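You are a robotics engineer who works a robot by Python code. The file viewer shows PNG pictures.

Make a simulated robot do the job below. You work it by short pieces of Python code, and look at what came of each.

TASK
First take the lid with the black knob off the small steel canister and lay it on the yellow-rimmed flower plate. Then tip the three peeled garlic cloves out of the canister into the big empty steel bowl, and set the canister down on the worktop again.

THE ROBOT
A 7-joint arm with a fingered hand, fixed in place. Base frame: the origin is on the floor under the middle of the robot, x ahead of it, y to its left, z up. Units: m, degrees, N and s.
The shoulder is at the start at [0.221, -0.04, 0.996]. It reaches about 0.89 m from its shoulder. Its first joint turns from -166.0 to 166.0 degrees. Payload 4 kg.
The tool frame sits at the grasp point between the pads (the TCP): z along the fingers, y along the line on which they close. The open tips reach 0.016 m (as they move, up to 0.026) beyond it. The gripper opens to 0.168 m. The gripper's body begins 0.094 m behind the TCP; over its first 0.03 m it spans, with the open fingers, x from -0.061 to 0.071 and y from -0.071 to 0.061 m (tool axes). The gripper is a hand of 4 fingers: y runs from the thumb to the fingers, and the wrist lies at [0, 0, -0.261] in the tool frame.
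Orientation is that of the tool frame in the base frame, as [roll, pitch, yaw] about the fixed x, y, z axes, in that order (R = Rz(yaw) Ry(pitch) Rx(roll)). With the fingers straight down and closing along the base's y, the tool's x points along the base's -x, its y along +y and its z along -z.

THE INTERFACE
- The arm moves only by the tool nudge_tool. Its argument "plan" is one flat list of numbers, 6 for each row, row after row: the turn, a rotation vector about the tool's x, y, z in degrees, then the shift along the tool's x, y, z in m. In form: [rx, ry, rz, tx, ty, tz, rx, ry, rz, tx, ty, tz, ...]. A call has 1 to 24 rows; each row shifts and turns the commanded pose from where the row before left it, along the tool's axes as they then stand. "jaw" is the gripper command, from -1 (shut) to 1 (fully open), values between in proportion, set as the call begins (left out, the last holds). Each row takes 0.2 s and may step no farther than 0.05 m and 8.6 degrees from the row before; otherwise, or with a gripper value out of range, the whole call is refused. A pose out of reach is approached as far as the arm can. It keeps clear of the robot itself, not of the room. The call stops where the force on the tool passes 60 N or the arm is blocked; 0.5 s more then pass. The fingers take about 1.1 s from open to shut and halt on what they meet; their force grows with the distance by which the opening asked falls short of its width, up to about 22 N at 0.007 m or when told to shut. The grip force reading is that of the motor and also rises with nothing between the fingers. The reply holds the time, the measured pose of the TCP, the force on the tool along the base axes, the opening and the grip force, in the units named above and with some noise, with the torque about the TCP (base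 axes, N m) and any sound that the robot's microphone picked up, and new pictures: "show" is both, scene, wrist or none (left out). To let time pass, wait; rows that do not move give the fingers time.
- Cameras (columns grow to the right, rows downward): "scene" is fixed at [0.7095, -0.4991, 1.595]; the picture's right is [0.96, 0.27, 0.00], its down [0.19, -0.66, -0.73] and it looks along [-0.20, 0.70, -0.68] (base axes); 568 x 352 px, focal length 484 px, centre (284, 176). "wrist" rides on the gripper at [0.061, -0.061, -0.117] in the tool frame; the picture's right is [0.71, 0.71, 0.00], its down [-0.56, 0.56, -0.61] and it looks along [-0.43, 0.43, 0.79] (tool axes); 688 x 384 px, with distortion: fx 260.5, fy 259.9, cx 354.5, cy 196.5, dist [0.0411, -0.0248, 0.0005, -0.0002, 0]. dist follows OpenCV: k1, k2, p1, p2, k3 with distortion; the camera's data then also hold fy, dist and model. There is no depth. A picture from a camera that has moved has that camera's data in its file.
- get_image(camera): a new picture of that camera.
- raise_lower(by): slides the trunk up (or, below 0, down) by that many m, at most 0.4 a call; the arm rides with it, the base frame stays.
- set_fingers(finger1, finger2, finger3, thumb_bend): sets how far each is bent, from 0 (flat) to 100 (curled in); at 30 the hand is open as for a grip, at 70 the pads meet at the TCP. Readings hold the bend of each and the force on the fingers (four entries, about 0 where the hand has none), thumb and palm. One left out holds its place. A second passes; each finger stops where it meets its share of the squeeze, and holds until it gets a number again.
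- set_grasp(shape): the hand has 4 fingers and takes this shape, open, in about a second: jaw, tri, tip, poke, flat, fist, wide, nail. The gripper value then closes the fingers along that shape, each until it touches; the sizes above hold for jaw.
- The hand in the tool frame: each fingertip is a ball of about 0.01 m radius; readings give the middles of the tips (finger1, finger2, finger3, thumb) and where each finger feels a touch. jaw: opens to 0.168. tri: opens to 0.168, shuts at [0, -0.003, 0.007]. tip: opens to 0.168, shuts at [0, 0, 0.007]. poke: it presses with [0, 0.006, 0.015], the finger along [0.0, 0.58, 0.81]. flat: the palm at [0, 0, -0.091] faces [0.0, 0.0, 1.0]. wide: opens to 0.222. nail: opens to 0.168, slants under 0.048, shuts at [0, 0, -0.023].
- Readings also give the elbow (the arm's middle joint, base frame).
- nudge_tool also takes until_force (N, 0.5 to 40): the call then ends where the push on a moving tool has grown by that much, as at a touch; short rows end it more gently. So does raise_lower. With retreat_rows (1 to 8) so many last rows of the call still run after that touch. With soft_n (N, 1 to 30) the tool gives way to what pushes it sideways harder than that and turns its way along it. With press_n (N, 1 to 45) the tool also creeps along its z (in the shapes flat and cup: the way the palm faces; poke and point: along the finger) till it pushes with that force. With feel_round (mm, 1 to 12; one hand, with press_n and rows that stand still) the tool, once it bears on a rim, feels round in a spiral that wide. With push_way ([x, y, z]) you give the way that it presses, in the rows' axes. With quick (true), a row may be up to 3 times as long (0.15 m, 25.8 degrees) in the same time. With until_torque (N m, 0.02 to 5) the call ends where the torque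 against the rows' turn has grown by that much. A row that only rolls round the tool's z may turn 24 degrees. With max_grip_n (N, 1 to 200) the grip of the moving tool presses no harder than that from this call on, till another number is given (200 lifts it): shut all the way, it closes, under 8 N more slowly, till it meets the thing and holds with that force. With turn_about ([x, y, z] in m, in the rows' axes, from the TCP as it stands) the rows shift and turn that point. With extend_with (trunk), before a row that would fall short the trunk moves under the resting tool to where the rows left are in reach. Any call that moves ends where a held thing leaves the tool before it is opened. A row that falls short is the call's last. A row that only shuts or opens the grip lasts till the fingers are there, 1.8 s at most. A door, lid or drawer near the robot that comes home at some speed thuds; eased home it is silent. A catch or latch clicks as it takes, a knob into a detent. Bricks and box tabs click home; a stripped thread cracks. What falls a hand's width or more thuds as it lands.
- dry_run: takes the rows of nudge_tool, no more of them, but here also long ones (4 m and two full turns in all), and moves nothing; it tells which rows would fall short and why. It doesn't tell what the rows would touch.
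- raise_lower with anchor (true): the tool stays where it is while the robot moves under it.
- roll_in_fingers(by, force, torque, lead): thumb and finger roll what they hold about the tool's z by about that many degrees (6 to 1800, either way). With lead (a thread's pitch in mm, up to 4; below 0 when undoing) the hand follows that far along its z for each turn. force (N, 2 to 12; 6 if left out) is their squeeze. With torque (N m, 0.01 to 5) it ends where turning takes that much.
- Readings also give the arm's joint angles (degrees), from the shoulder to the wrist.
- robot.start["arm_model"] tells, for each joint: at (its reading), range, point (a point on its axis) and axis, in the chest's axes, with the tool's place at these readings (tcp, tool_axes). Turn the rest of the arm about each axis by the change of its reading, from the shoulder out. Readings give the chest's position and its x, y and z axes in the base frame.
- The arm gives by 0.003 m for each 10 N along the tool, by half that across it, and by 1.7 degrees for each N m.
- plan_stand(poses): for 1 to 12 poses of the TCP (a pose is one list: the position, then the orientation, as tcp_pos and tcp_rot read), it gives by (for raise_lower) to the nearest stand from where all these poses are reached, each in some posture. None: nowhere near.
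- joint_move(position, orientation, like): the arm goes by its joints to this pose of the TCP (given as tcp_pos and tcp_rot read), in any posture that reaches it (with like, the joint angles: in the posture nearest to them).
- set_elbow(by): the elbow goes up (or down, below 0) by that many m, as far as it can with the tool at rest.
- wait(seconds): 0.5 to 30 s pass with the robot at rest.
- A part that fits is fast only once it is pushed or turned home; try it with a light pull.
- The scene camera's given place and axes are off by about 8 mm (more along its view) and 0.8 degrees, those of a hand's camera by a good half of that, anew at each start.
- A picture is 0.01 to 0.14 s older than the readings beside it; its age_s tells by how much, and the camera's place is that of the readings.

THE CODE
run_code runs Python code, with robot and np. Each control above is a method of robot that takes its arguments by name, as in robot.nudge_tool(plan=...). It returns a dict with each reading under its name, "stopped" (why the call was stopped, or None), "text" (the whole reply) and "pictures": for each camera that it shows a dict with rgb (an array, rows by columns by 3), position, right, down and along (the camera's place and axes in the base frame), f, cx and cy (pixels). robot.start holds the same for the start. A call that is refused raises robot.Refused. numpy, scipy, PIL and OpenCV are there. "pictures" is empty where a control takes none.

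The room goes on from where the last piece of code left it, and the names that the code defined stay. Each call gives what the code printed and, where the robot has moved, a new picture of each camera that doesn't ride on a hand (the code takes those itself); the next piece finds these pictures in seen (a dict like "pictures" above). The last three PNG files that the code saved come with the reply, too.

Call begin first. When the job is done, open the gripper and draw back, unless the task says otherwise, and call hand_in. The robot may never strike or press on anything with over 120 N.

Request:
begin()

```text
The code runs in /workdir/runs/start0.
clock: 0.0
tcp_pos: [0.452, 0.0683, 1.2304]
tcp_rot: [-179.9, 0.0, -180.0]
contact_force: [0.1, 0.5, -0.1]
moment: [0.01, 0.01, 0.04]
grip_width: 0.1679
grip_force: 0.1
shape: jaw
bend: [30.0, 30.0, 30.0, 30.0]
finger forces: [0.1, 0.1, 0.1, 0.1, 0.0, 0.0]
fingertips: [[0.0927, 0.0001, 0.0077], [0.0002, 0.0931, 0.0072], [-0.0921, 0.0, 0.0066], [0.0003, -0.0935, 0.0075]]
joint angles: [13.9, -39.3, -6.0, 71.9, 0.0, 114.1, -64.6]
elbow: [0.2291, -0.0358, 1.3399]
trunk travel left (down, up): [-0.56, 0.03]
chest position: [-0.0009, 0.0001, 1.0763]
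chest axes: [[1.0, 0.0004, 0.0], [-0.0004, 1.0, -0.0001], [0.0, 0.0001, 1.0]]
at 0 s; pictures: scene
```

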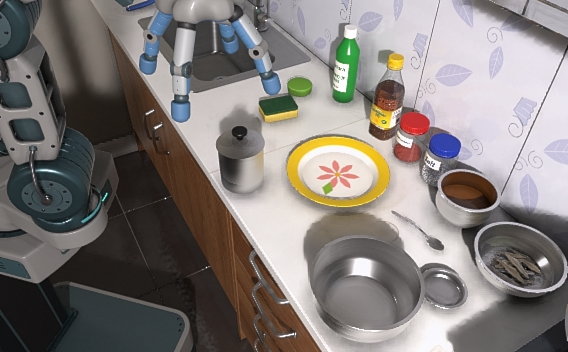

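```python
from PIL import Image
import cv2, json
print({k:(v if k!='pictures' else None) for k,v in robot.start.items() if k!='text'})
s=robot.get_image(camera='scene'); w=robot.get_image(camera='wrist')
print(s['text']); print(w['text'])
def save(p,name,scale=2,crop=None):
    im=Image.fromarray(np.asarray(p['rgb']).astype(np.uint8))
    if crop: im=im.crop(crop)
    im=im.resize((int(im.width*scale),int(im.height*scale)),Image.BICUBIC); im.save(name)
S0=s['pictures']['scene']; W0=w['pictures']['wrist']
print({k:v for k,v in W0.items() if k!='rgb'})
print({k:v for k,v in S0.items() if k!='rgb'})
save(S0,'s.png',3); save(W0,'w.png',2)
```

```text
{'stopped': None, 'clock': 0.0, 'tcp_pos': [0.452, 0.0683, 1.2304], 'tcp_rot': [-179.9, 0.0, -180.0], 'contact_force': [0.1, 0.5, -0.1], 'moment': [0.01, 0.01, 0.04], 'grip_width': 0.1679, 'grip_force': 0.1, 'shape': 'jaw', 'bend': [30.0, 30.0, 30.0, 30.0], 'finger forces': [0.1, 0.1, 0.1, 0.1, 0.0, 0.0], 'fingertips': [[0.0927, 0.0001, 0.0077], [0.0002, 0.0931, 0.0072], [-0.0921, 0.0, 0.0066], [0.0003, -0.0935, 0.0075]], 'joint angles': [13.9, -39.3, -6.0, 71.9, 0.0, 114.1, -64.6], 'elbow': [0.2291, -0.0358, 1.3399], 'trunk travel left (down, up)': [-0.56, 0.03], 'chest position': [-0.0009, 0.0001, 1.0763], 'chest axes': [[1.0, 0.0004, 0.0], [-0.0004, 1.0, -0.0001], [0.0, 0.0001, 1.0]], 'pictures': None, 'arm_model': {'at': [13.92, -39.34, -5.97, 71.87, -0.03, 114.1, -64.58], 'range': [[-164.0, 164.0], [-135.0, 135.0], [-84.0, 118.0], [2.0, 147.0], [-84.0, 84.0], [-115.0, 115.0], [-172.0, 172.0]], 'point': [[0.06, 0.0, -0.1597], [0.2211, -0.04, -0.0797], [0.2211, -0.04, 0.0001], [0.2288, -0.0364, 0.2647], [0.3899, 0.0402, 0.3838], [0.4516, 0.0696, 0.4144], [0.4516, 0.0696, 0.3444]], 'axis': [[0.0, 0.0001, -1.0], [0.0, 0.0001,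 -1.0], [-0.4292, 0.9032, 0.0], [-0.4292, 0.9032, 0.0], [0.3688, 0.1753, -0.9128], [-0.4296, 0.903, -0.0002], [0.0001, -0.0001, -1.0]], 'slides': [False, False, False, False, False, False, False], 'tcp': [0.4517, 0.0695, 0.1536], 'tool_axes': [[-1.0, -0.0004, -0.0001], [-0.0004, 1.0, -0.0001], [0.0001, -0.0001, -1.0]]}}
taken
taken
{'position': array([0.3917, 0.0089, 1.3468]), 'right': array([-0.7081,  0.7061, -0.0008]), 'down': array([0.5571, 0.5593, 0.6138]), 'along': array([ 0.434 ,  0.4342, -0.7894]), 'f': 260.5, 'cx': 354.5, 'cy': 196.5, 'fy': 259.9, 'dist': array([ 0.0411, -0.0248,  0.0005, -0.0002,  0.    ]), 'model': 'radial', 'age_s': 0.046}
{'position': array([ 0.7095, -0.4991,  1.595 ]), 'right': array([0.9617, 0.2742, 0.    ]), 'down': array([ 0.1878, -0.6586, -0.7287]), 'along': array([-0.1998,  0.7007, -0.6849]), 'f': 483.6, 'cx': 284.0, 'cy': 176.0, 'age_s': 0.044}
at 0 s; pictures: s.png, w.png
```

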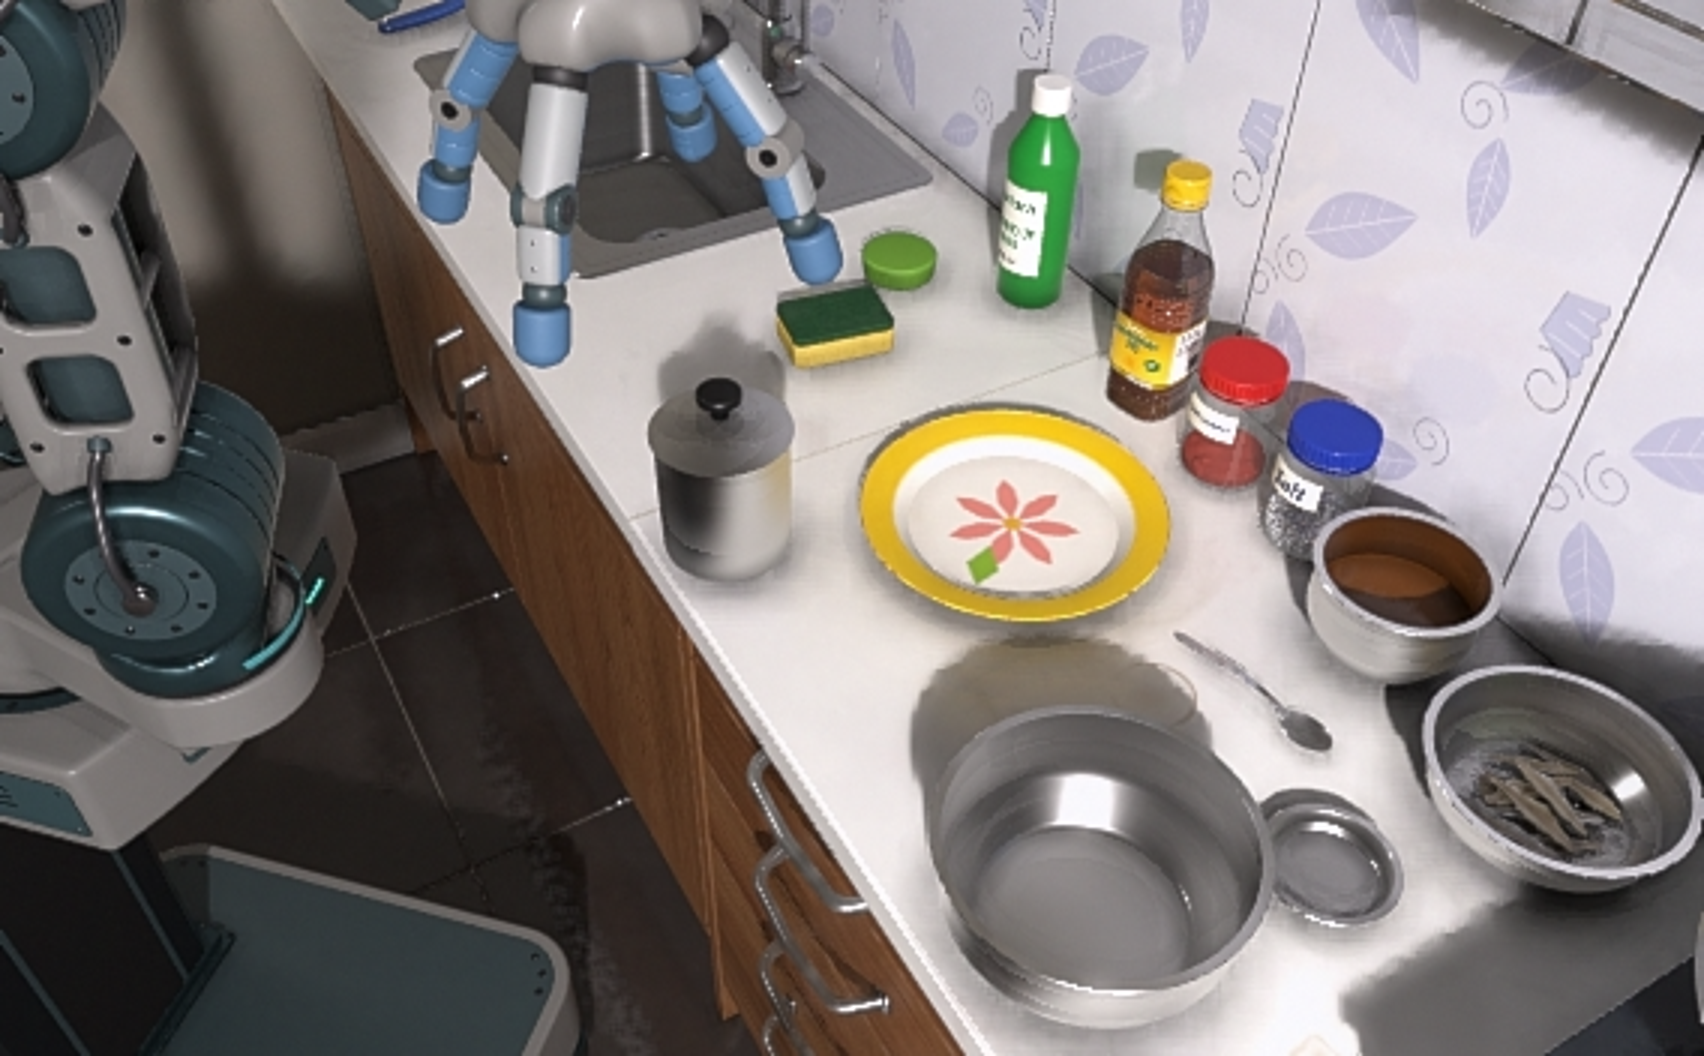

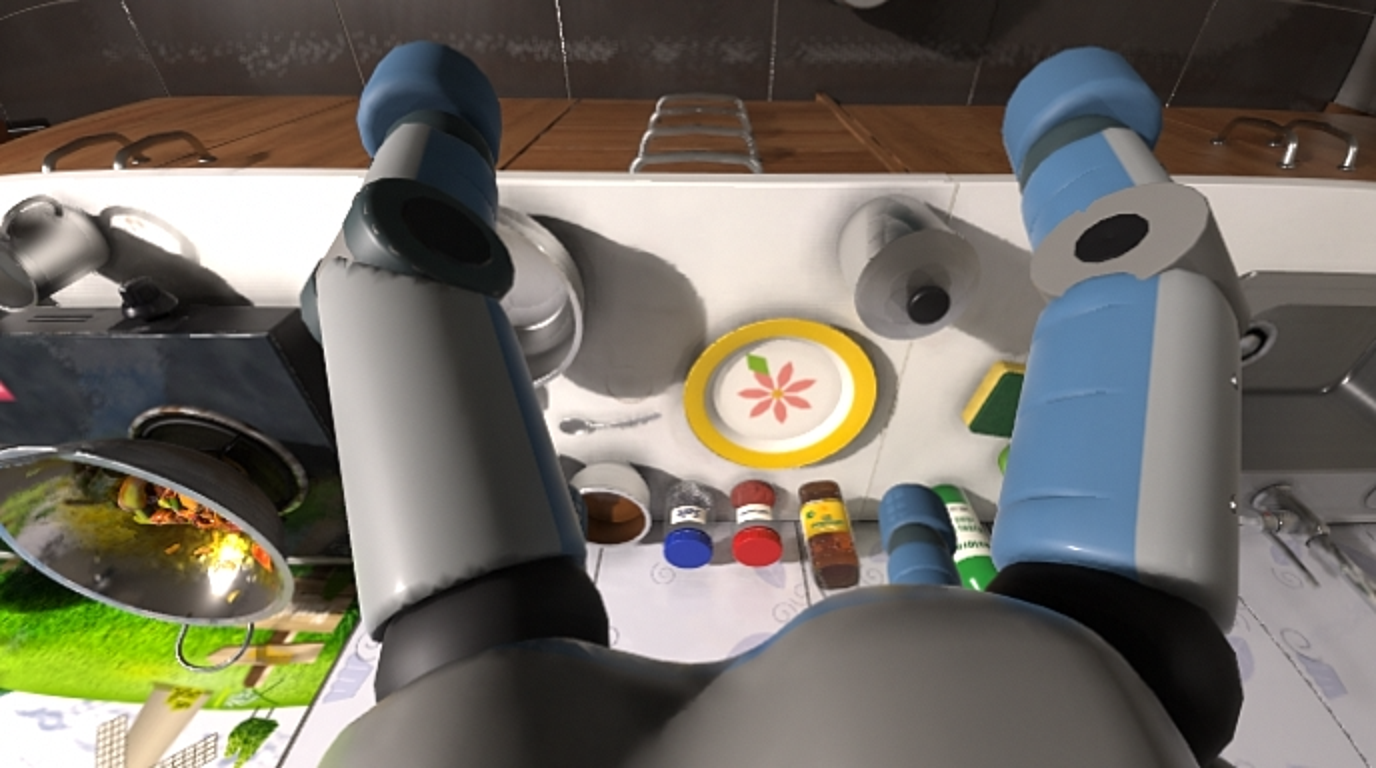

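```python
from scipy.spatial.transform import Rotation as Rot
np.set_printoptions(precision=4,suppress=True)
def ray(p,u,v):
    if 'dist' in p and p['dist'] is not None:
        K=np.array([[p['f'],0,p['cx']],[0,p.get('fy',p['f']),p['cy']],[0,0,1.]])
        x,y=cv2.undistortPoints(np.array([[[u,v]]],float),K,np.array(p['dist'],float))[0,0]
    else: x=(u-p['cx'])/p['f']; y=(v-p['cy'])/p['f']
    d=np.array(p['along'])+x*np.array(p['right'])+y*np.array(p['down'])
    return np.array(p['position'],float),d/np.linalg.norm(d)
def proj(p,X):
    X=np.atleast_2d(X)-np.array(p['position'])
    c=np.stack([X@np.array(p['right']),X@np.array(p['down']),X@np.array(p['along'])],1)
    K=np.array([[p['f'],0,p['cx']],[0,p.get('fy',p['f']),p['cy']],[0,0,1.]])
    d=np.array(p['dist'],float) if 'dist' in p else np.zeros(5)
    return cv2.projectPoints(c,np.zeros(3),np.zeros(3),K,d)[0][:,0,:]
def tri(*obs):
    A=np.zeros((3,3));b=np.zeros(3);rs=[]
    for p,u,v in obs:
        o,d=ray(p,u,v);M=np.eye(3)-np.outer(d,d);A+=M;b+=M@o;rs.append((o,M))
    X=np.linalg.solve(A,b)
    return X,[round(float(np.linalg.norm(M@(X-o))),4) for o,M in rs]
def onz(p,u,v,z):
    o,d=ray(p,u,v);return o+d*(z-o[2])/d[2]
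def T(s,w): return tri((S0,s[0]/3-.33,s[1]/3-.33),(W0,w[0]/2-.25,w[1]/2-.25))
print('knob',T((718,392),(929,305)))
print('flower',T((1012,523),(778,393)))
print('leaf',T((983,566),(757,363)))
print('spoon',T((1305,730),(574,426)))
print('spoon end',T((1178,635),(660,416)))
print('blue lid',T((1336,428),(688,551)))
print('red lid',T((1244,362),(757,549)))
print('seam',T((632,519),(951,183)))
for i,f in enumerate(robot.start['fingertips']):
    R=Rot.from_euler('xyz',robot.start['tcp_rot'],degrees=True).as_matrix()
    X=np.array(robot.start['tcp_pos'])+R@f
    print(i,X,proj(S0,X)*3,proj(W0,X)*2)
```

```text
knob (array([0.4025, 0.2638, 0.9705]), [0.0125, 0.0125])
flower (array([0.6068, 0.3424, 0.8273]), [0.012, 0.012])
leaf (array([0.5955, 0.2915, 0.8249]), [0.0123, 0.0123])
spoon (array([0.8399, 0.2006, 0.8183]), [0.0109, 0.0109])
spoon end (array([0.7462, 0.2693, 0.8164]), [0.0122, 0.0122])
blue lid (array([0.8261, 0.4012, 0.9231]), [0.0078, 0.0078])
red lid (array([0.7534, 0.4557, 0.9293]), [0.0076, 0.0076])
seam (array([0.3236, 0.2677, 0.8226]), [0.0149, 0.0149])
0 [0.3593 0.0684 1.2227] [[488.2289 190.2564]] [[1022.557    99.9592]]
1 [0.4518 0.1614 1.223 ] [[726.1252 127.4162]] [[888.9414 510.8866]]
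2 [0.5441 0.0683 1.2238] [[844.6125 243.6009]] [[526.176  511.0342]]
3 [ 0.4517 -0.0252  1.2231] [[583.8274 324.6052]] [[385.7524  94.3763]]
at 0 s; pictures: none, as the robot has not moved
```

```python
def pose(r):
    return np.array(r['tcp_pos'],float),Rot.from_euler('xyz',r['tcp_rot'],degrees=True).as_matrix()
last=robot.start
def show(r):
    print({k:r.get(k) for k in ['clock','stopped','tcp_pos','tcp_rot','contact_force','moment','grip_width','grip_force','bend','finger forces','joint angles','elbow']})
def rows_to(p0,R0,p1,R1,step=0.03,ang=7.0,nmin=1):
    rv=Rot.from_matrix(R0.T@R1).as_rotvec()
    n=int(max(nmin,np.ceil(np.linalg.norm(p1-p0)/step),np.ceil(np.degrees(np.linalg.norm(rv))/ang)))
    rows=[];R=R0.copy()
    for i in range(n):
        rows.append(list(np.degrees(rv/n))+list(R.T@((p1-p0)/n)))
        R=R@Rot.from_rotvec(rv/n).as_matrix()
    return rows
def run(rows,**kw):
    global last
    for i in range(0,len(rows),24):
        last=robot.nudge_tool(plan=[float(x) for r in rows[i:i+24] for x in r],**kw)
        if last['stopped']: print('STOPPED',last['text']);break
    return last
def move(p1=None,R1=None,step=0.03,ang=7.0,**kw):
    p0,R0=pose(last)
    p1=p0 if p1 is None else np.array(p1,float); R1=R0 if R1 is None else R1
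    r=run(rows_to(p0,R0,p1,R1,step,ang),**kw)
    p,R=pose(r)
    print('err',p-p1,round(np.degrees(Rot.from_matrix(R.T@R1).magnitude()),2))
    return r
def Rdown(yaw):  # yaw 0 = start
    return Rot.from_euler('z',yaw,degrees=True).as_matrix()@np.diag([-1.,1,-1])
shots=[]
def snap():
    global last
    last=robot.nudge_tool(plan=[0]*6,show='both')
    shots.append(last); return last['pictures']
snap()
for p,y in [((0.40,0.22,1.18),0),((0.48,0.25,1.15),-45),((0.60,0.15,1.15),-90)]:
    move(p,Rdown(y)); P=snap(); show(last)
    save(P['wrist'],f'w{len(shots)-1}.png',2)
```

```text
err [ 0.      0.0021 -0.001 ] 0.2
{'clock': 2.3, 'stopped': None, 'tcp_pos': [0.4, 0.2222, 1.179], 'tcp_rot': [-179.9, 0.0, -179.9], 'contact_force': [-0.1, -0.4, -0.3], 'moment': [0.01, -0.01, -0.01], 'grip_width': 0.1679, 'grip_force': 0.0, 'bend': [30.0, 30.0, 30.0, 30.0], 'finger forces': [0.0, 0.0, 0.0, 0.0, 0.0, 0.0], 'joint angles': [-3.8, -46.5, -7.4, 84.6, -0.1, 102.8, -39.7], 'elbow': [0.2264, 0.0154, 1.3425]}
err [-0.0014 -0.0018  0.0011] 0.1
{'clock': 4.5, 'stopped': None, 'tcp_pos': [0.4787, 0.2484, 1.1509], 'tcp_rot': [180.0, 0.1, 135.1], 'contact_force': [0.5, 0.5, 0.4], 'moment': [0.0, -0.03, 0.02], 'grip_width': 0.1679, 'grip_force': 0.1, 'bend': [30.0, 30.0, 30.0, 30.0], 'finger forces': [0.1, 0.0, 0.1, 0.1, 0.0, 0.1], 'joint angles': [-8.9, -32.2, 5.5, 76.2, -0.4, 98.3, -3.6], 'elbow': [0.2716, 0.0666, 1.3343]}
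err [-0.0006 -0.0007 -0.0004] 0.54
{'clock': 6.7, 'stopped': None, 'tcp_pos': [0.5994, 0.1493, 1.1496], 'tcp_rot': [-179.6, -0.3, 89.9], 'contact_force': [-0.7, 0.4, 0.8], 'moment': [-0.02, 0.02, -0.04], 'grip_width': 0.1679, 'grip_force': 0.0, 'bend': [30.0, 30.0, 30.0, 30.0], 'finger forces': [0.0, 0.1, 0.1, 0.1, 0.0, 0.1], 'joint angles': [-6.0, -13.5, 21.3, 55.1, 1.7, 103.8, 18.0], 'elbow': [0.3467, 0.0614, 1.3076]}
at 7 s; pictures: scene, w1.png, w2.png, w3.png
```

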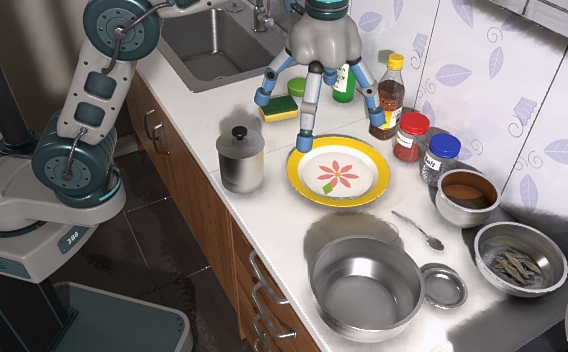

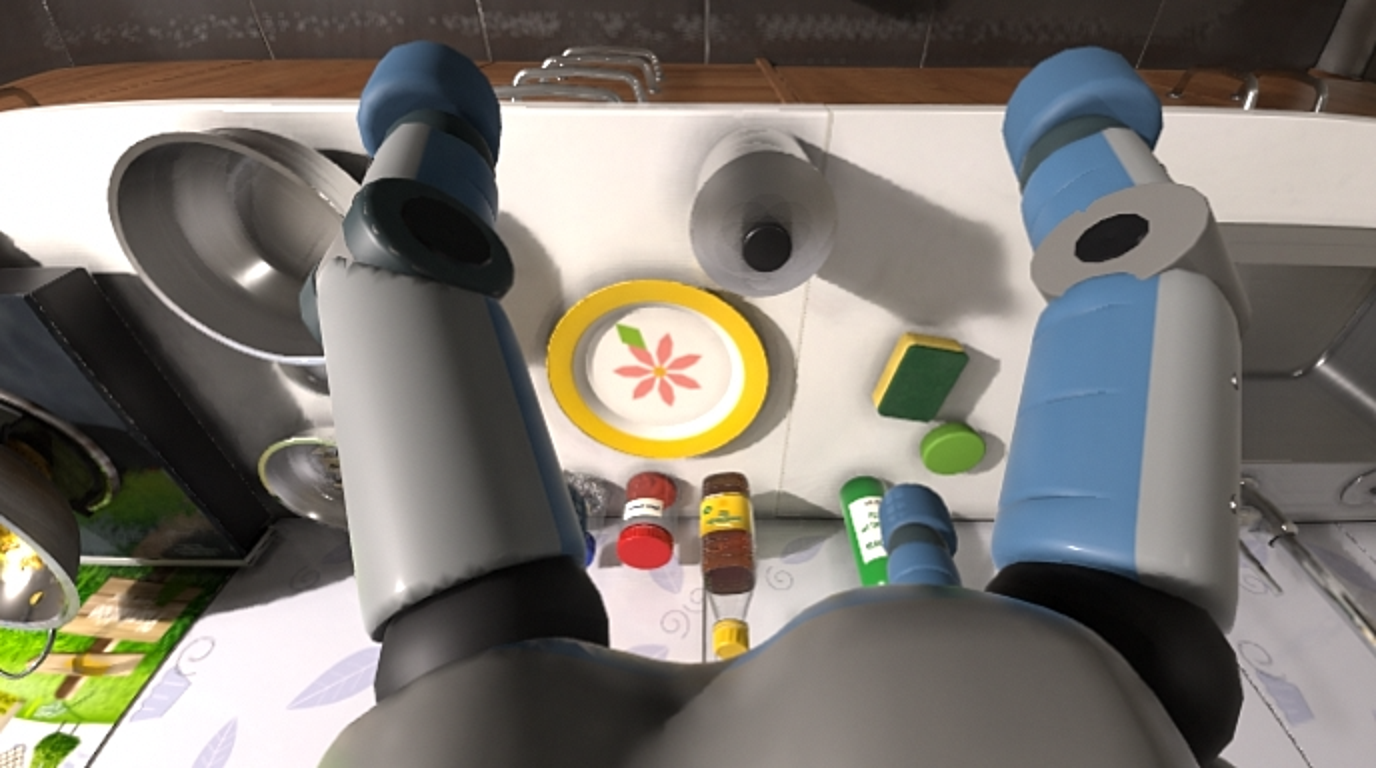

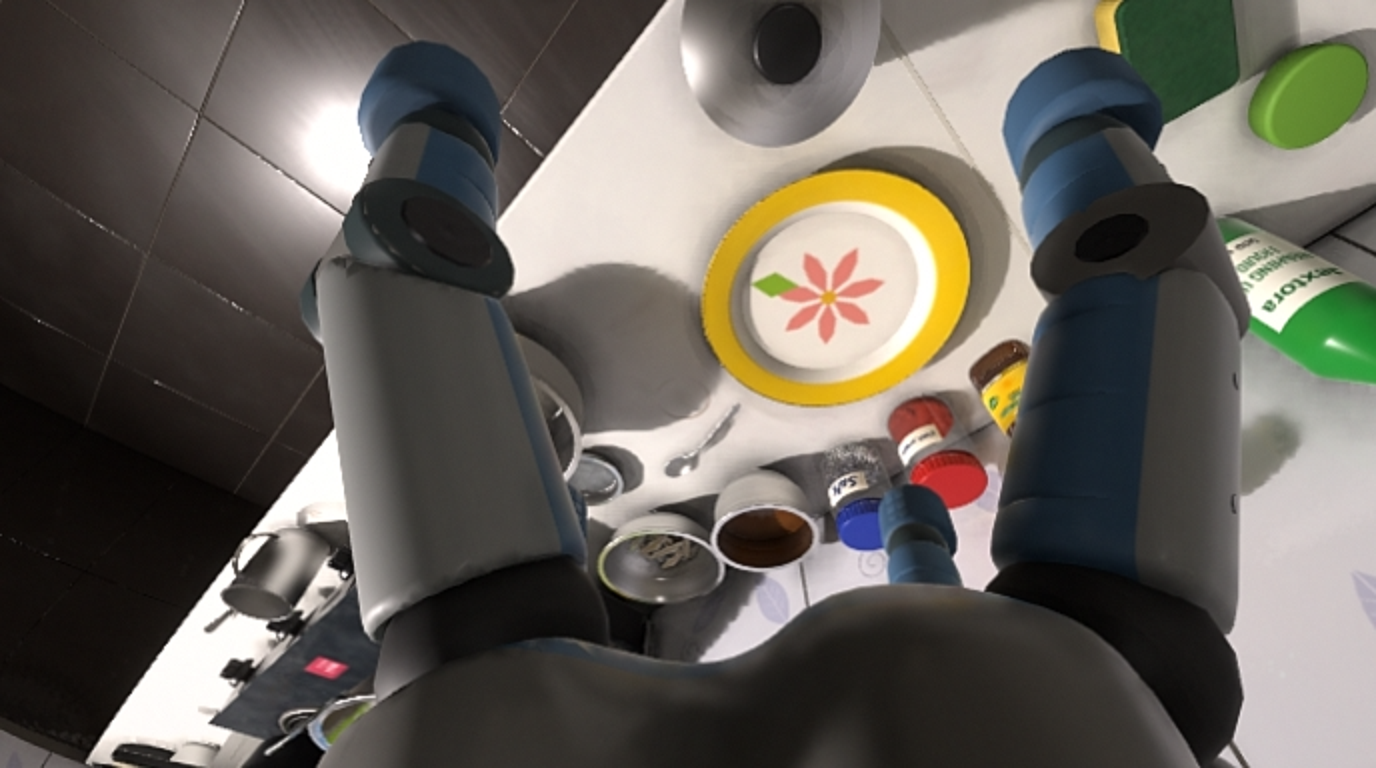

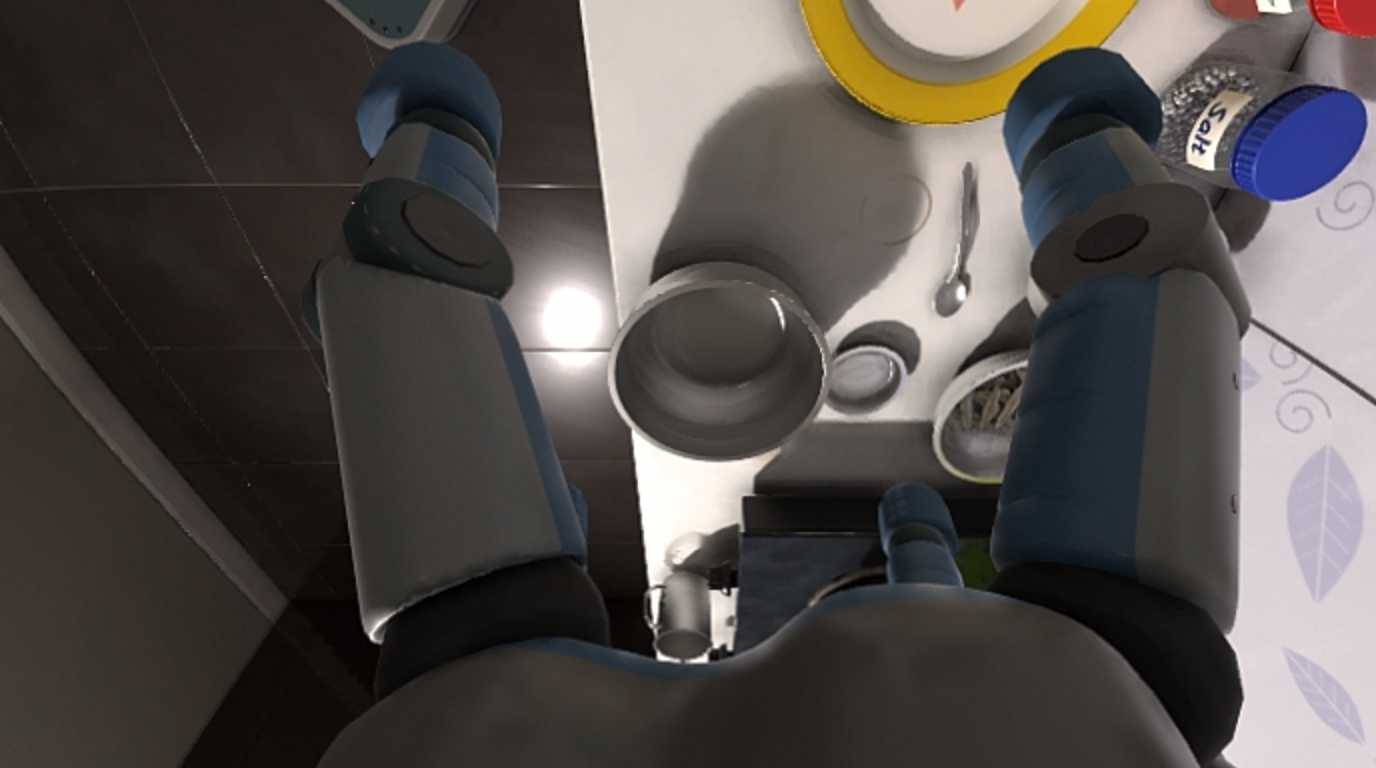

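```python
for p,y in [((0.42,0.33,1.15),-70),((0.42,0.22,1.10),0),((0.52,0.17,1.12),60)]:
    move(p,Rdown(y)); P=snap(); show(last)
    save(P['wrist'],f'w{len(shots)-1}.png',2)
```

```text
err [ 0.0021  0.0001 -0.0032] 0.54
{'clock': 9.3, 'stopped': None, 'tcp_pos': [0.4218, 0.3302, 1.1469], 'tcp_rot': [179.6, 0.1, 109.8], 'contact_force': [0.0, 0.4, 0.0], 'moment': [-0.02, 0.01, -0.02], 'grip_width': 0.1679, 'grip_force': 0.0, 'bend': [30.0, 30.0, 30.0, 30.0], 'finger forces': [0.1, 0.0, 0.0, 0.1, 0.0, 0.0], 'joint angles': [-21.6, -30.8, 5.2, 77.2, -2.1, 97.5, 34.7], 'elbow': [0.2521, 0.1111, 1.3339]}
err [-0.0007 -0.0002  0.0018] 0.42
{'clock': 12.2, 'stopped': None, 'tcp_pos': [0.4192, 0.2202, 1.1019], 'tcp_rot': [179.9, -0.2, -179.8], 'contact_force': [-0.2, -0.1, 0.6], 'moment': [-0.04, -0.02, -0.02], 'grip_width': 0.1679, 'grip_force': 0.0, 'bend': [30.0, 30.0, 30.0, 30.0], 'finger forces': [0.0, 0.0, 0.0, 0.1, 0.0, 0.1], 'joint angles': [-0.1, -47.2, -6.4, 99.2, -4.8, 87.3, -38.2], 'elbow': [0.2312, 0.0071, 1.3412]}
err [ 0.0003 -0.0002 -0.0006] 0.46
{'clock': 14.8, 'stopped': None, 'tcp_pos': [0.5204, 0.17, 1.1193], 'tcp_rot': [-179.6, -0.2, -119.9], 'contact_force': [-0.1, -0.2, 0.2], 'moment': [0.0, 0.0, 0.01], 'grip_width': 0.1679, 'grip_force': 0.1, 'bend': [30.0, 30.0, 30.0, 30.0], 'finger forces': [0.0, 0.0, 0.0, 0.0, 0.0, 0.0], 'joint angles': [11.7, -44.9, 9.2, 77.7, -7.6, 93.1, -109.2], 'elbow': [0.2888, 0.0098, 1.3245]}
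at 15 s; pictures: scene, w4.png, w5.png, w6.png
```

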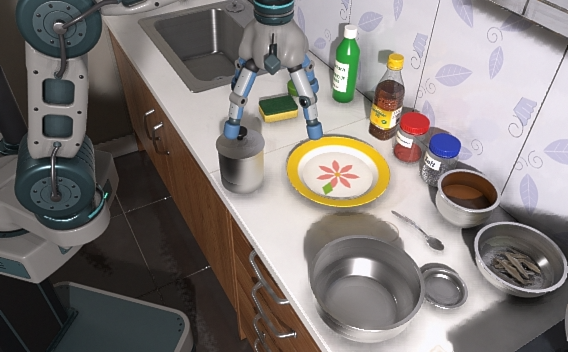

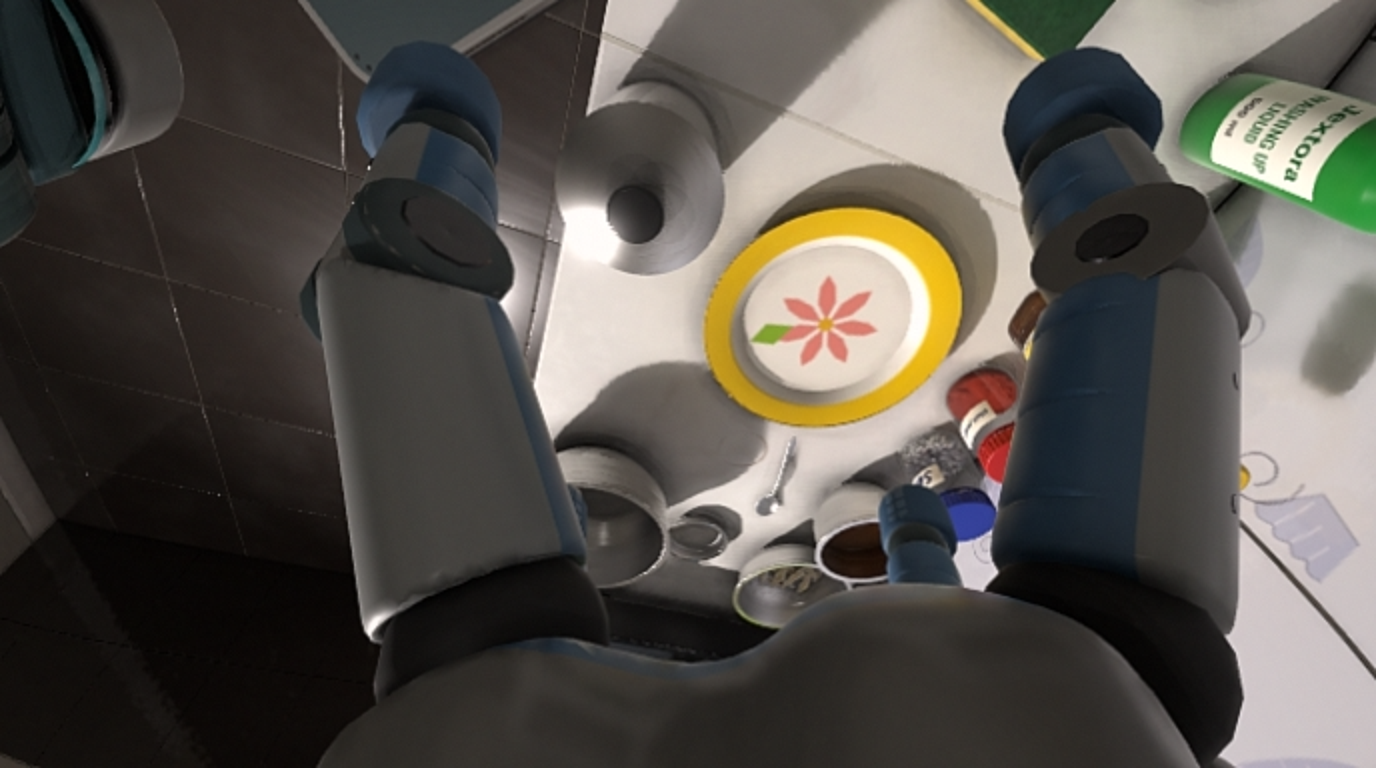

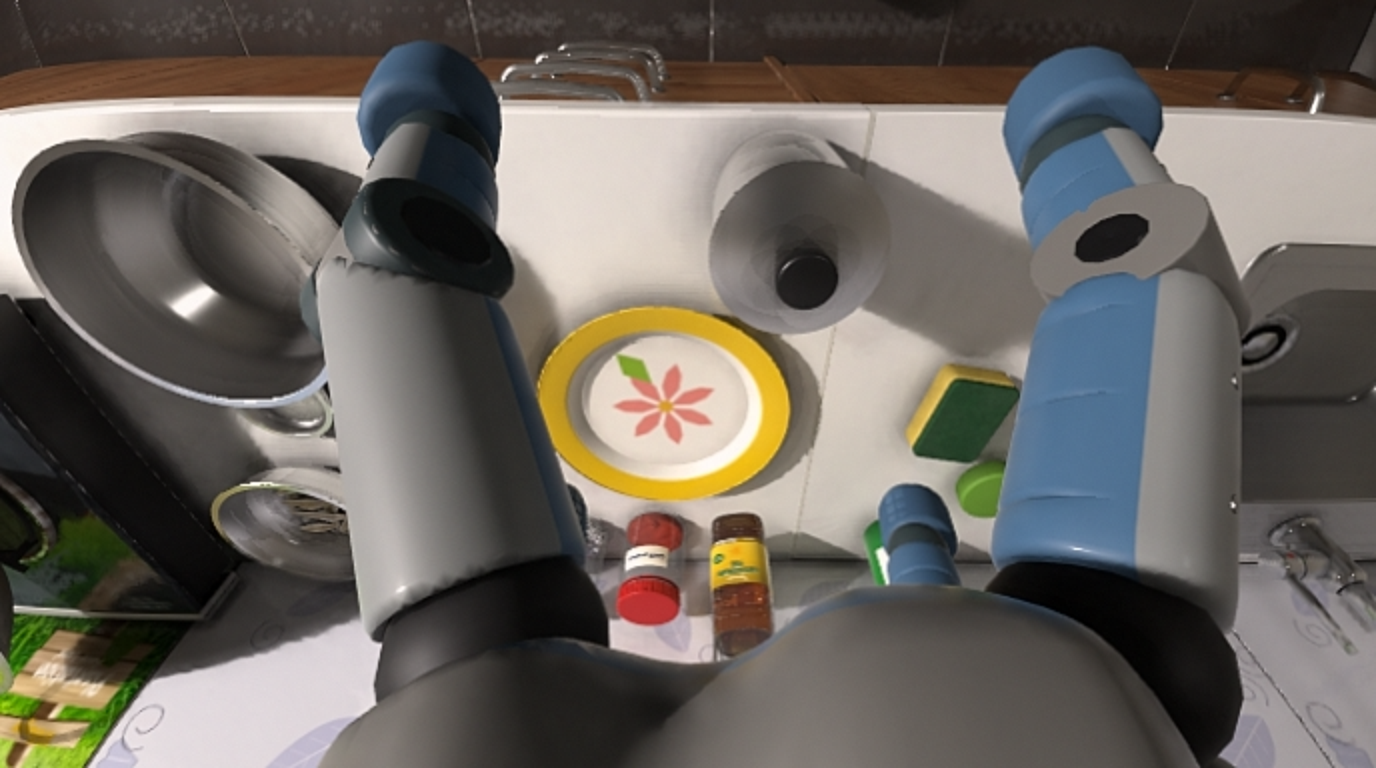

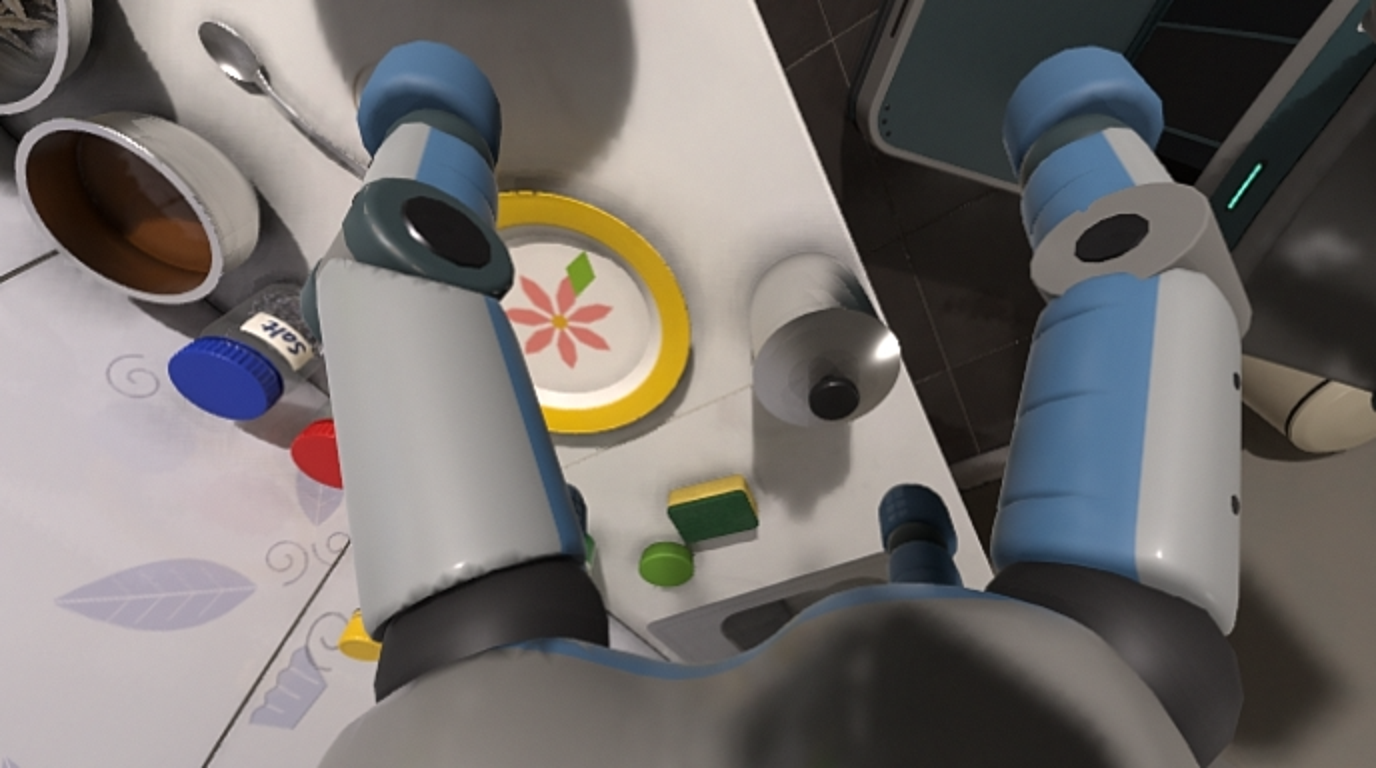

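```python
from scipy.optimize import least_squares
wob={0:dict(knob=(929,305),flower=(778,393),leaf=(757,363),se=(660,416),blue=(688,551),red=(757,549),seam=(951,183)),
1:dict(knob=(766,248),flower=(659,372),leaf=(630,335),red=(645,549),seam=(829,112),puck=(953,450)),
2:dict(knob=(789,44),flower=(828,297),leaf=(773,285),se=(738,404),red=(950,483),puck=(1310,97)),
3:dict(se=(968,163),blue=(1310,145)),
4:dict(knob=(635,215),flower=(825,324),leaf=(771,334),se=(793,438),seam=(603,37)),
5:dict(knob=(807,281),flower=(666,406),leaf=(633,368),red=(648,604),seam=(873,113)),
6:dict(knob=(833,398),flower=(560,322),leaf=(581,273),blue=(219,381),puck=(666,567))}
sob=dict(knob=(718,392),flower=(1012,523),leaf=(983,566),se=(1178,635),blue=(1336,428),red=(1244,362),seam=(632,519),puck=(899,253))
names=list(sob)
def corr(p,c):
    A=np.stack([p['right'],p['down'],p['along']],1)
    q=dict(p); q['position']=np.array(p['position'])+A@c[:3]
    B=A@Rot.from_rotvec(c[3:6]).as_matrix()
    q['right'],q['down'],q['along']=B.T; return q
def tips(r):
    p,R=pose(r); return p+np.array(r['fingertips'])@R.T
stips=np.array([(445,195),(690,135),(812,250),(542,333)])/3-.33
def res(x,pr=False):
    cw,cs,X=x[:6],x[6:12],dict(zip(names,x[12:].reshape(-1,3)))
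    o=[]
    for i,d in wob.items():
        q=corr(shots[i]['pictures']['wrist'],cw)
        for n,uv in d.items():
            e=proj(q,X[n])[0]-(np.array(uv)/2-.25); o+=list(e)
            if pr: print(i,n,e.round(1),end='; ')
    q=corr(S0,cs)
    for n,uv in sob.items():
        e=proj(q,X[n])[0]-(np.array(uv)/3-.33); o+=list(e)
        if pr: print('S',n,e.round(1),end='; ')
    e=proj(q,tips(shots[0]))-stips; o+=list(e.ravel()/2)
    if pr: print(e)
    o+=list(cw[:3]/0.005)+list(cw[3:]/0.01)+list(cs[:3]/0.01)+list(cs[3:]/0.016)
    return np.array(o)
x0=np.r_[np.zeros(12),np.concatenate([onz(S0,sob[n][0]/3,sob[n][1]/3,0.87) for n in names])]
sol=least_squares(res,x0,loss='soft_l1');res(sol.x,True)
CW,CS=sol.x[:6],sol.x[6:12]
print(CW,CS); LM=dict(zip(names,sol.x[12:].reshape(-1,3))); print(LM)
print(proj(corr(W0,CW),tips(shots[0]))*2)
```

```text
0 knob [0.3 0.3]; 0 flower [0.1 0.2]; 0 leaf [0.5 0.2]; 0 se [ 0.  -1.1]; 0 blue [0.2 0.6]; 0 red [0.6 0.2]; 0 seam [2.7 0.4]; 1 knob [-0.5 -0.3]; 1 flower [-0.3 -0.6]; 1 leaf [-0.4  0.1]; 1 red [-0.5  0. ]; 1 seam [-1.   0.3]; 1 puck [-1.1  0.5]; 2 knob [-1.2  0.3]; 2 flower [-0.  -0.2]; 2 leaf [ 0.2 -0.4]; 2 se [-0.2 -0.1]; 2 red [-0.2 -0.3]; 2 puck [ 0.3 -0.2]; 3 se [0.4 1. ]; 3 blue [-0.4  0.4]; 4 knob [ 0.8 -0.5]; 4 flower [ 0.4 -0.1]; 4 leaf [-0.1 -0.3]; 4 se [ 0.5 -0.4]; 4 seam [-0.  -0.5]; 5 knob [ 0.4 -0.2]; 5 flower [-0.1  0.1]; 5 leaf [-0.1 -0.3]; 5 red [0.3 0.6]; 5 seam [-0.6 -0.3]; 6 knob [0.3 0.6]; 6 flower [-0.2 -0.4]; 6 leaf [-0.6 -0.5]; 6 blue [0.6 1. ]; 6 puck [0.  0.1]; S knob [0.5 0. ]; S flower [-0.2 -0.8]; S leaf [ 0.  -0.8]; S se [-0.5 -0.4]; S blue [0.7 0.2]; S red [0.  0.6]; S seam [-0.   0.1]; S puck [-0.3  0.8]; [[ 0.1415  0.2986]
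 [-0.2187 -0.7824]
 [-0.8731  0.4702]
 [ 0.0891  0.274 ]]
[-0.0113 -0.0014 -0.0005  0.0002  0.0048 -0.0033] [ 0.0027 -0.0037  0.0116  0.0023  0.0204  0.0016]
{'knob': array([0.4153, 0.2761, 0.9597]), 'flower': array([0.6227, 0.3526, 0.8203]), 'leaf': array([0.6105, 0.3   , 0.8197]), 'se': array([0.7604, 0.2732, 0.813 ]), 'blue': array([0.8485, 0.4154, 0.9141]), 'red': array([0.7756, 0.477 , 0.9147]), 'seam': array([0.3345, 0.2784, 0.8152]), 'puck': array([0.4509, 0.6812, 0.8313])}
[[1071.9249  109.468 ]
 [ 916.0252  514.8515]
 [ 554.3777  513.9283]
 [ 439.0129  100.6781]]
at 15 s; pictures: none, as the robot has not moved
```

```python
def Wc(r): return corr(r['pictures']['wrist'],CW)
def Sc(p): return corr(p,CS)
def circ(c,r,n=720,R=np.eye(3)):
    t=np.linspace(0,2*np.pi,n); return np.array(c)+np.stack([r*np.cos(t),r*np.sin(t),0*t],1)@R.T
def fitc(obs,x0):
    def f(x):
        o=[]
        for p,pts in obs:
            uv=proj(p,circ(x[:3],x[3],2000))
            for q in pts: o.append(np.min(np.linalg.norm(uv-q,axis=1)))
        return np.array(o)
    s=least_squares(f,x0,diff_step=1e-3,x_scale=0.01); return s.x,s.fun.round(1)
w2=lambda L:np.array(L)/2-.25
s3=lambda L:np.array(L)/3-.33
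SS=Sc(S0)
lid=fitc([(SS,s3([(648,432),(795,425),(720,476),(670,462),(775,460)])),
 (Wc(shots[5]),w2([(710,245),(889,240),(800,333),(800,161),(735,305)])),
 (Wc(shots[4]),w2([(556,185),(724,195),(648,274),(640,102)])),
 (Wc(shots[6]),w2([(752,370),(900,360),(820,427),(830,308)])),
 (Wc(shots[2]),w2([(681,45),(780,146),(879,20)]))],[0.415,0.276,0.93,0.045]);print('lid',lid)
bowl=fitc([(SS,s3([(930,840),(1274,865),(1080,706),(1120,993)])),
 (Wc(shots[3]),w2([(609,370),(831,365),(720,461),(720,279)])),
 (Wc(shots[5]),w2([(12,215),(90,140),(260,407),(100,345)])),
 (Wc(shots[1]),w2([(108,200),(180,132),(300,364)]))],[0.7,0.03,0.9,0.1]);print('bowl',bowl)
plate=fitc([(SS,s3([(860,505),(1171,520),(1005,408),(1025,621)])),
 (Wc(shots[5]),w2([(538,400),(790,405),(660,306),(670,499)])),
 (Wc(shots[2]),w2([(702,300),(970,275),(850,169),(820,405)]))],[0.62,0.35,0.83,0.1]);print('plate',plate)
knob=fitc([(SS,s3([(696,393),(741,393),(718,378)])),
 (Wc(shots[5]),w2([(776,281),(838,281),(807,310)])),
 (Wc(shots[4]),w2([(606,213),(664,215),(636,244)])),
 (Wc(shots[6]),w2([(808,398),(859,398),(833,421)])),
 (Wc(shots[2]),w2([(752,46),(822,40),(785,85),(790,3)]))],[0.415,0.276,0.958,0.013]);print('knob',knob)
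save(seen['scene'],'a.png',1)
save(S0,'a.png',10,(200,110,290,205))
save(shots[6]['pictures']['wrist'],'b.png',8,(360,115,470,225))
```

```text
lid (array([0.4152, 0.2758, 0.9274, 0.0521]), array([0.3, 0.4, 0.2, 0.4, 0.4, 0.2, 0.9, 0.4, 0.2, 2.9, 0.4, 0.1, 0.3,
       0.2, 0.8, 0.1, 0.7, 0.3, 0.4, 0.8, 0.3]))
bowl (array([0.7298, 0.0212, 0.8967, 0.0966]), array([1.4, 0.3, 0.2, 0.9, 1. , 1.2, 0.8, 0.1, 0.2, 1.5, 1.1, 1.6, 0.4,
       0.5, 1.2]))
plate (array([0.6242, 0.3545, 0.8338, 0.1202]), array([0.3, 0.2, 0.8, 0.6, 0.4, 0.2, 0.2, 0.5, 0.5, 0.5, 0.7, 0.1]))
knob (array([0.4157, 0.2757, 0.9619, 0.0166]), array([0.1, 0.5, 0.7, 0.1, 0.5, 0. , 0.4, 0.3, 0. , 0.8, 0.1, 0.8, 0.1,
       0.6, 0.3, 0.2]))
at 15 s; pictures: a.png, b.png
```

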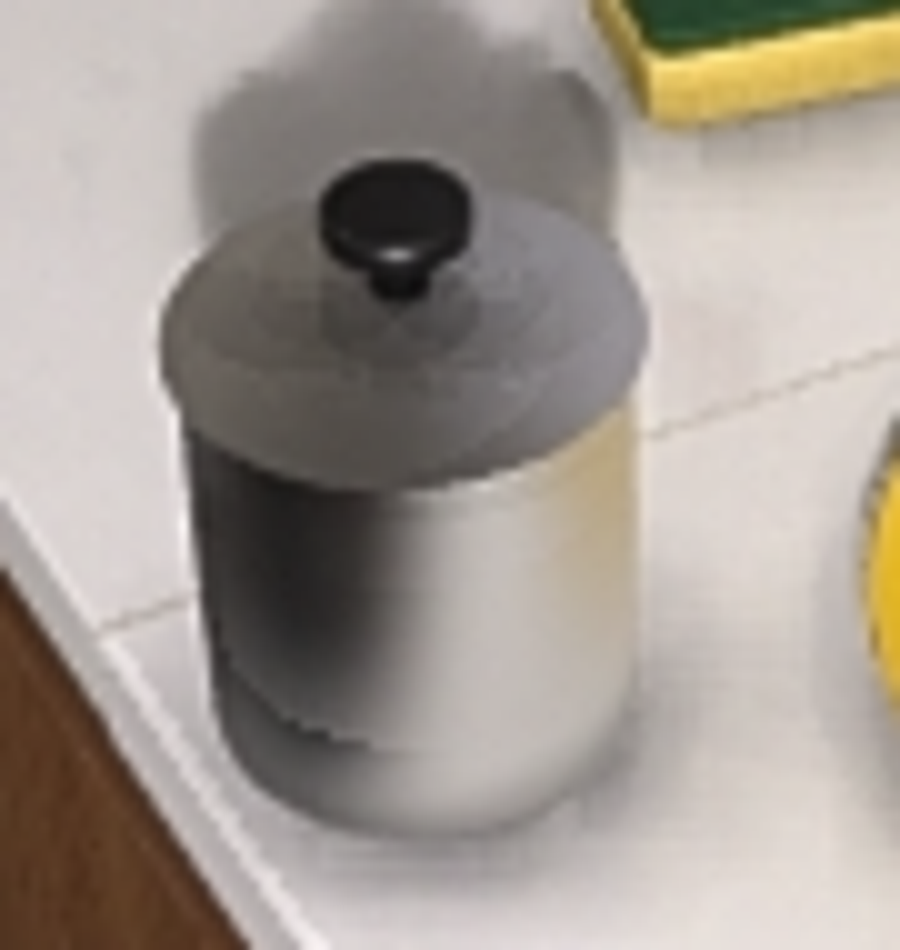

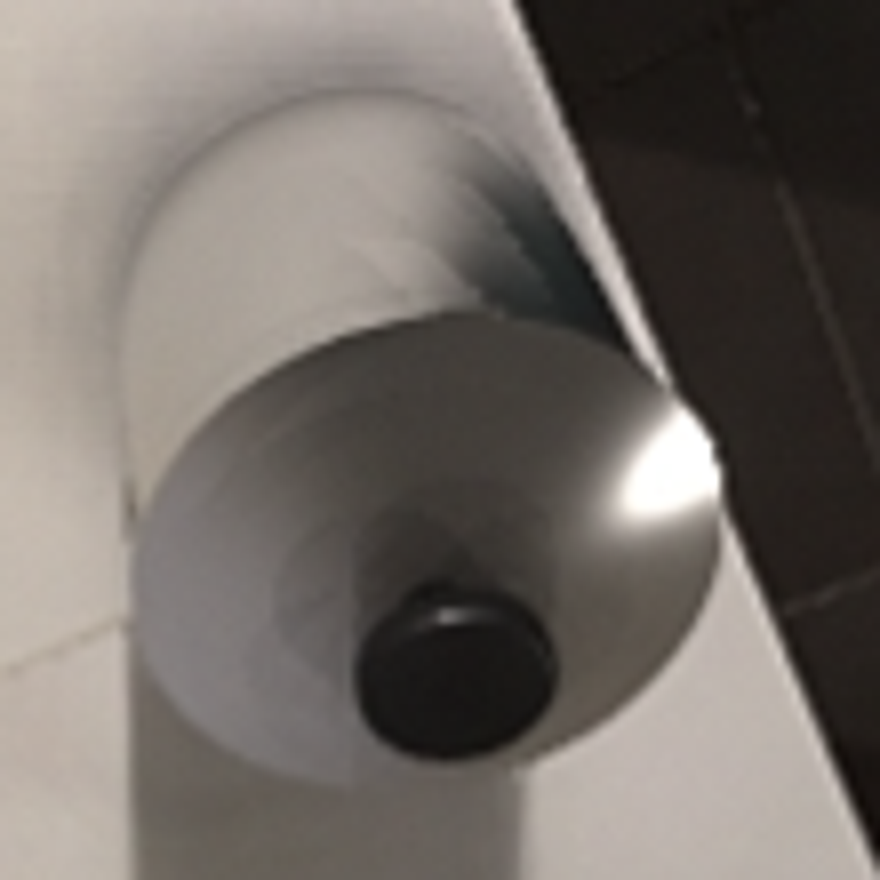

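```python
move((0.52,0.12,1.15),Rdown(0))
for sh in ['tri','tip','jaw']:
    last=robot.set_grasp(shape=sh)
    print(sh,last['grip_width'],last['bend'],last['fingertips'])
    for j in [0.5,0.2,-0.3,-0.6,-0.8]:
        last=robot.nudge_tool(plan=[0]*6,jaw=j,show='scene')
        print(' ',j,last['grip_width'],last['bend'],last['fingertips'])
        if j==0.2: save(last['pictures']['scene'],sh+'.png',5,(170,0,370,170))
```

```text
err [0.     0.0003 0.001 ] 0.35
tri 0.1679 [30.0, 30.0, 30.0, 30.0] [[0.0927, 0.0001, 0.0077], [0.0002, 0.0931, 0.0072], [-0.0921, 0.0, 0.0066], [0.0003, -0.0935, 0.0075]]
  0.5 0.1277 [40.0, 40.0, 40.0, 40.0] [[0.0712, 0.0008, 0.0071], [0.0, 0.0724, 0.0069], [-0.072, -0.0002, 0.0073], [0.0003, -0.072, 0.0068]]
  0.2 0.0982 [47.0, 47.0, 47.0, 46.0] [[0.0585, -0.0001, 0.007], [-0.0002, 0.0578, 0.0073], [-0.0582, 0.0002, 0.007], [-0.0007, -0.0586, 0.0064]]
  -0.3 0.0565 [56.0, 56.0, 56.0, 56.0] [[0.038, 0.0, 0.0072], [-0.0008, 0.0384, 0.0072], [-0.0371, 0.0001, 0.0069], [0.0008, -0.0381, 0.0074]]
  -0.6 0.033 [63.0, 63.0, 63.0, 62.0] [[0.0251, 0.0001, 0.0058], [0.0003, 0.0248, 0.006], [-0.0254, 0.0001, 0.0062], [0.0001, -0.0258, 0.0076]]
  -0.8 0.0176 [67.0, 67.0, 67.0, 66.0] [[0.0163, -0.0004, 0.0061], [0.0004, 0.0157, 0.0062], [-0.0156, -0.0003, 0.0062], [-0.0001, -0.0171, 0.0056]]
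tip 0.1681 [9.0, 31.0, 9.0, 30.0] [[0.1192, 0.0002, -0.0086], [0.0003, 0.0919, 0.0074], [-0.1193, -0.0008, -0.0084], [-0.0003, -0.0917, 0.0083]]
  0.5 0.1244 [4.0, 40.0, 5.0, 41.0] [[0.1245, -0.0005, -0.0127], [-0.0001, 0.0718, 0.0081], [-0.1243, 0.0006, -0.0124], [0.0002, -0.0719, 0.006]]
  0.2 0.1003 [5.0, 46.0, 4.0, 46.0] [[0.1245, -0.0005, -0.0127], [-0.0004, 0.0597, 0.007], [-0.1238, 0.0001, -0.0128], [-0.0001, -0.0594, 0.0053]]
  -0.3 0.0585 [5.0, 57.0, 5.0, 56.0] [[0.1241, 0.0002, -0.012], [0.0007, 0.0382, 0.006], [-0.124, 0.0, -0.0118], [-0.0004, -0.0383, 0.0062]]
  -0.6 0.0324 [5.0, 64.0, 6.0, 62.0] [[0.1236, 0.0008, -0.0119], [0.0, 0.0229, 0.0063], [-0.1224, -0.0004, -0.012], [0.0001, -0.0249, 0.0062]]
  -0.8 0.0171 [9.0, 72.0, 10.0, 67.0] [[0.1195, -0.0011, -0.0081], [0.0001, 0.0074, 0.0003], [-0.1179, 0.0001, -0.008], [0.0003, -0.0092, 0.0011]]
jaw 0.167 [29.0, 31.0, 29.0, 30.0] [[0.096, -0.0001, 0.0062], [0.0003, 0.0919, 0.0064], [-0.0958, -0.0006, 0.0062], [0.0002, -0.0922, 0.006]]
  0.5 0.125 [40.0, 40.0, 40.0, 41.0] [[0.0717, -0.0006, 0.007], [-0.0002, 0.0722, 0.0072], [-0.072, 0.0004, 0.0068], [-0.0006, -0.0721, 0.006]]
  0.2 0.0998 [46.0, 46.0, 46.0, 46.0] [[0.0594, -0.0003, 0.0069], [-0.0008, 0.0594, 0.0074], [-0.0591, 0.0003, 0.0074], [0.0003, -0.0593, 0.0049]]
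  -0.3 0.0584 [56.0, 56.0, 56.0, 56.0] [[0.0373, 0.0008, 0.007], [0.0008, 0.0384, 0.0062], [-0.0382, 0.0003, 0.0071], [-0.001, -0.039, 0.0077]]
  -0.6 0.0344 [63.0, 63.0, 63.0, 62.0] [[0.0246, 0.0003, 0.0068], [0.0002, 0.0258, 0.0053], [-0.0256, 0.0, 0.0057], [0.0002, -0.026, 0.0066]]
  -0.8 0.0161 [69.0, 69.0, 68.0, 66.0] [[0.0134, 0.0004, 0.0049], [0.0007, 0.0139, 0.0045], [-0.0139, -0.0005, 0.0042], [0.0004, -0.0151, 0.005]]
at 40 s; pictures: scene, tri.png, tip.png, jaw.png
```

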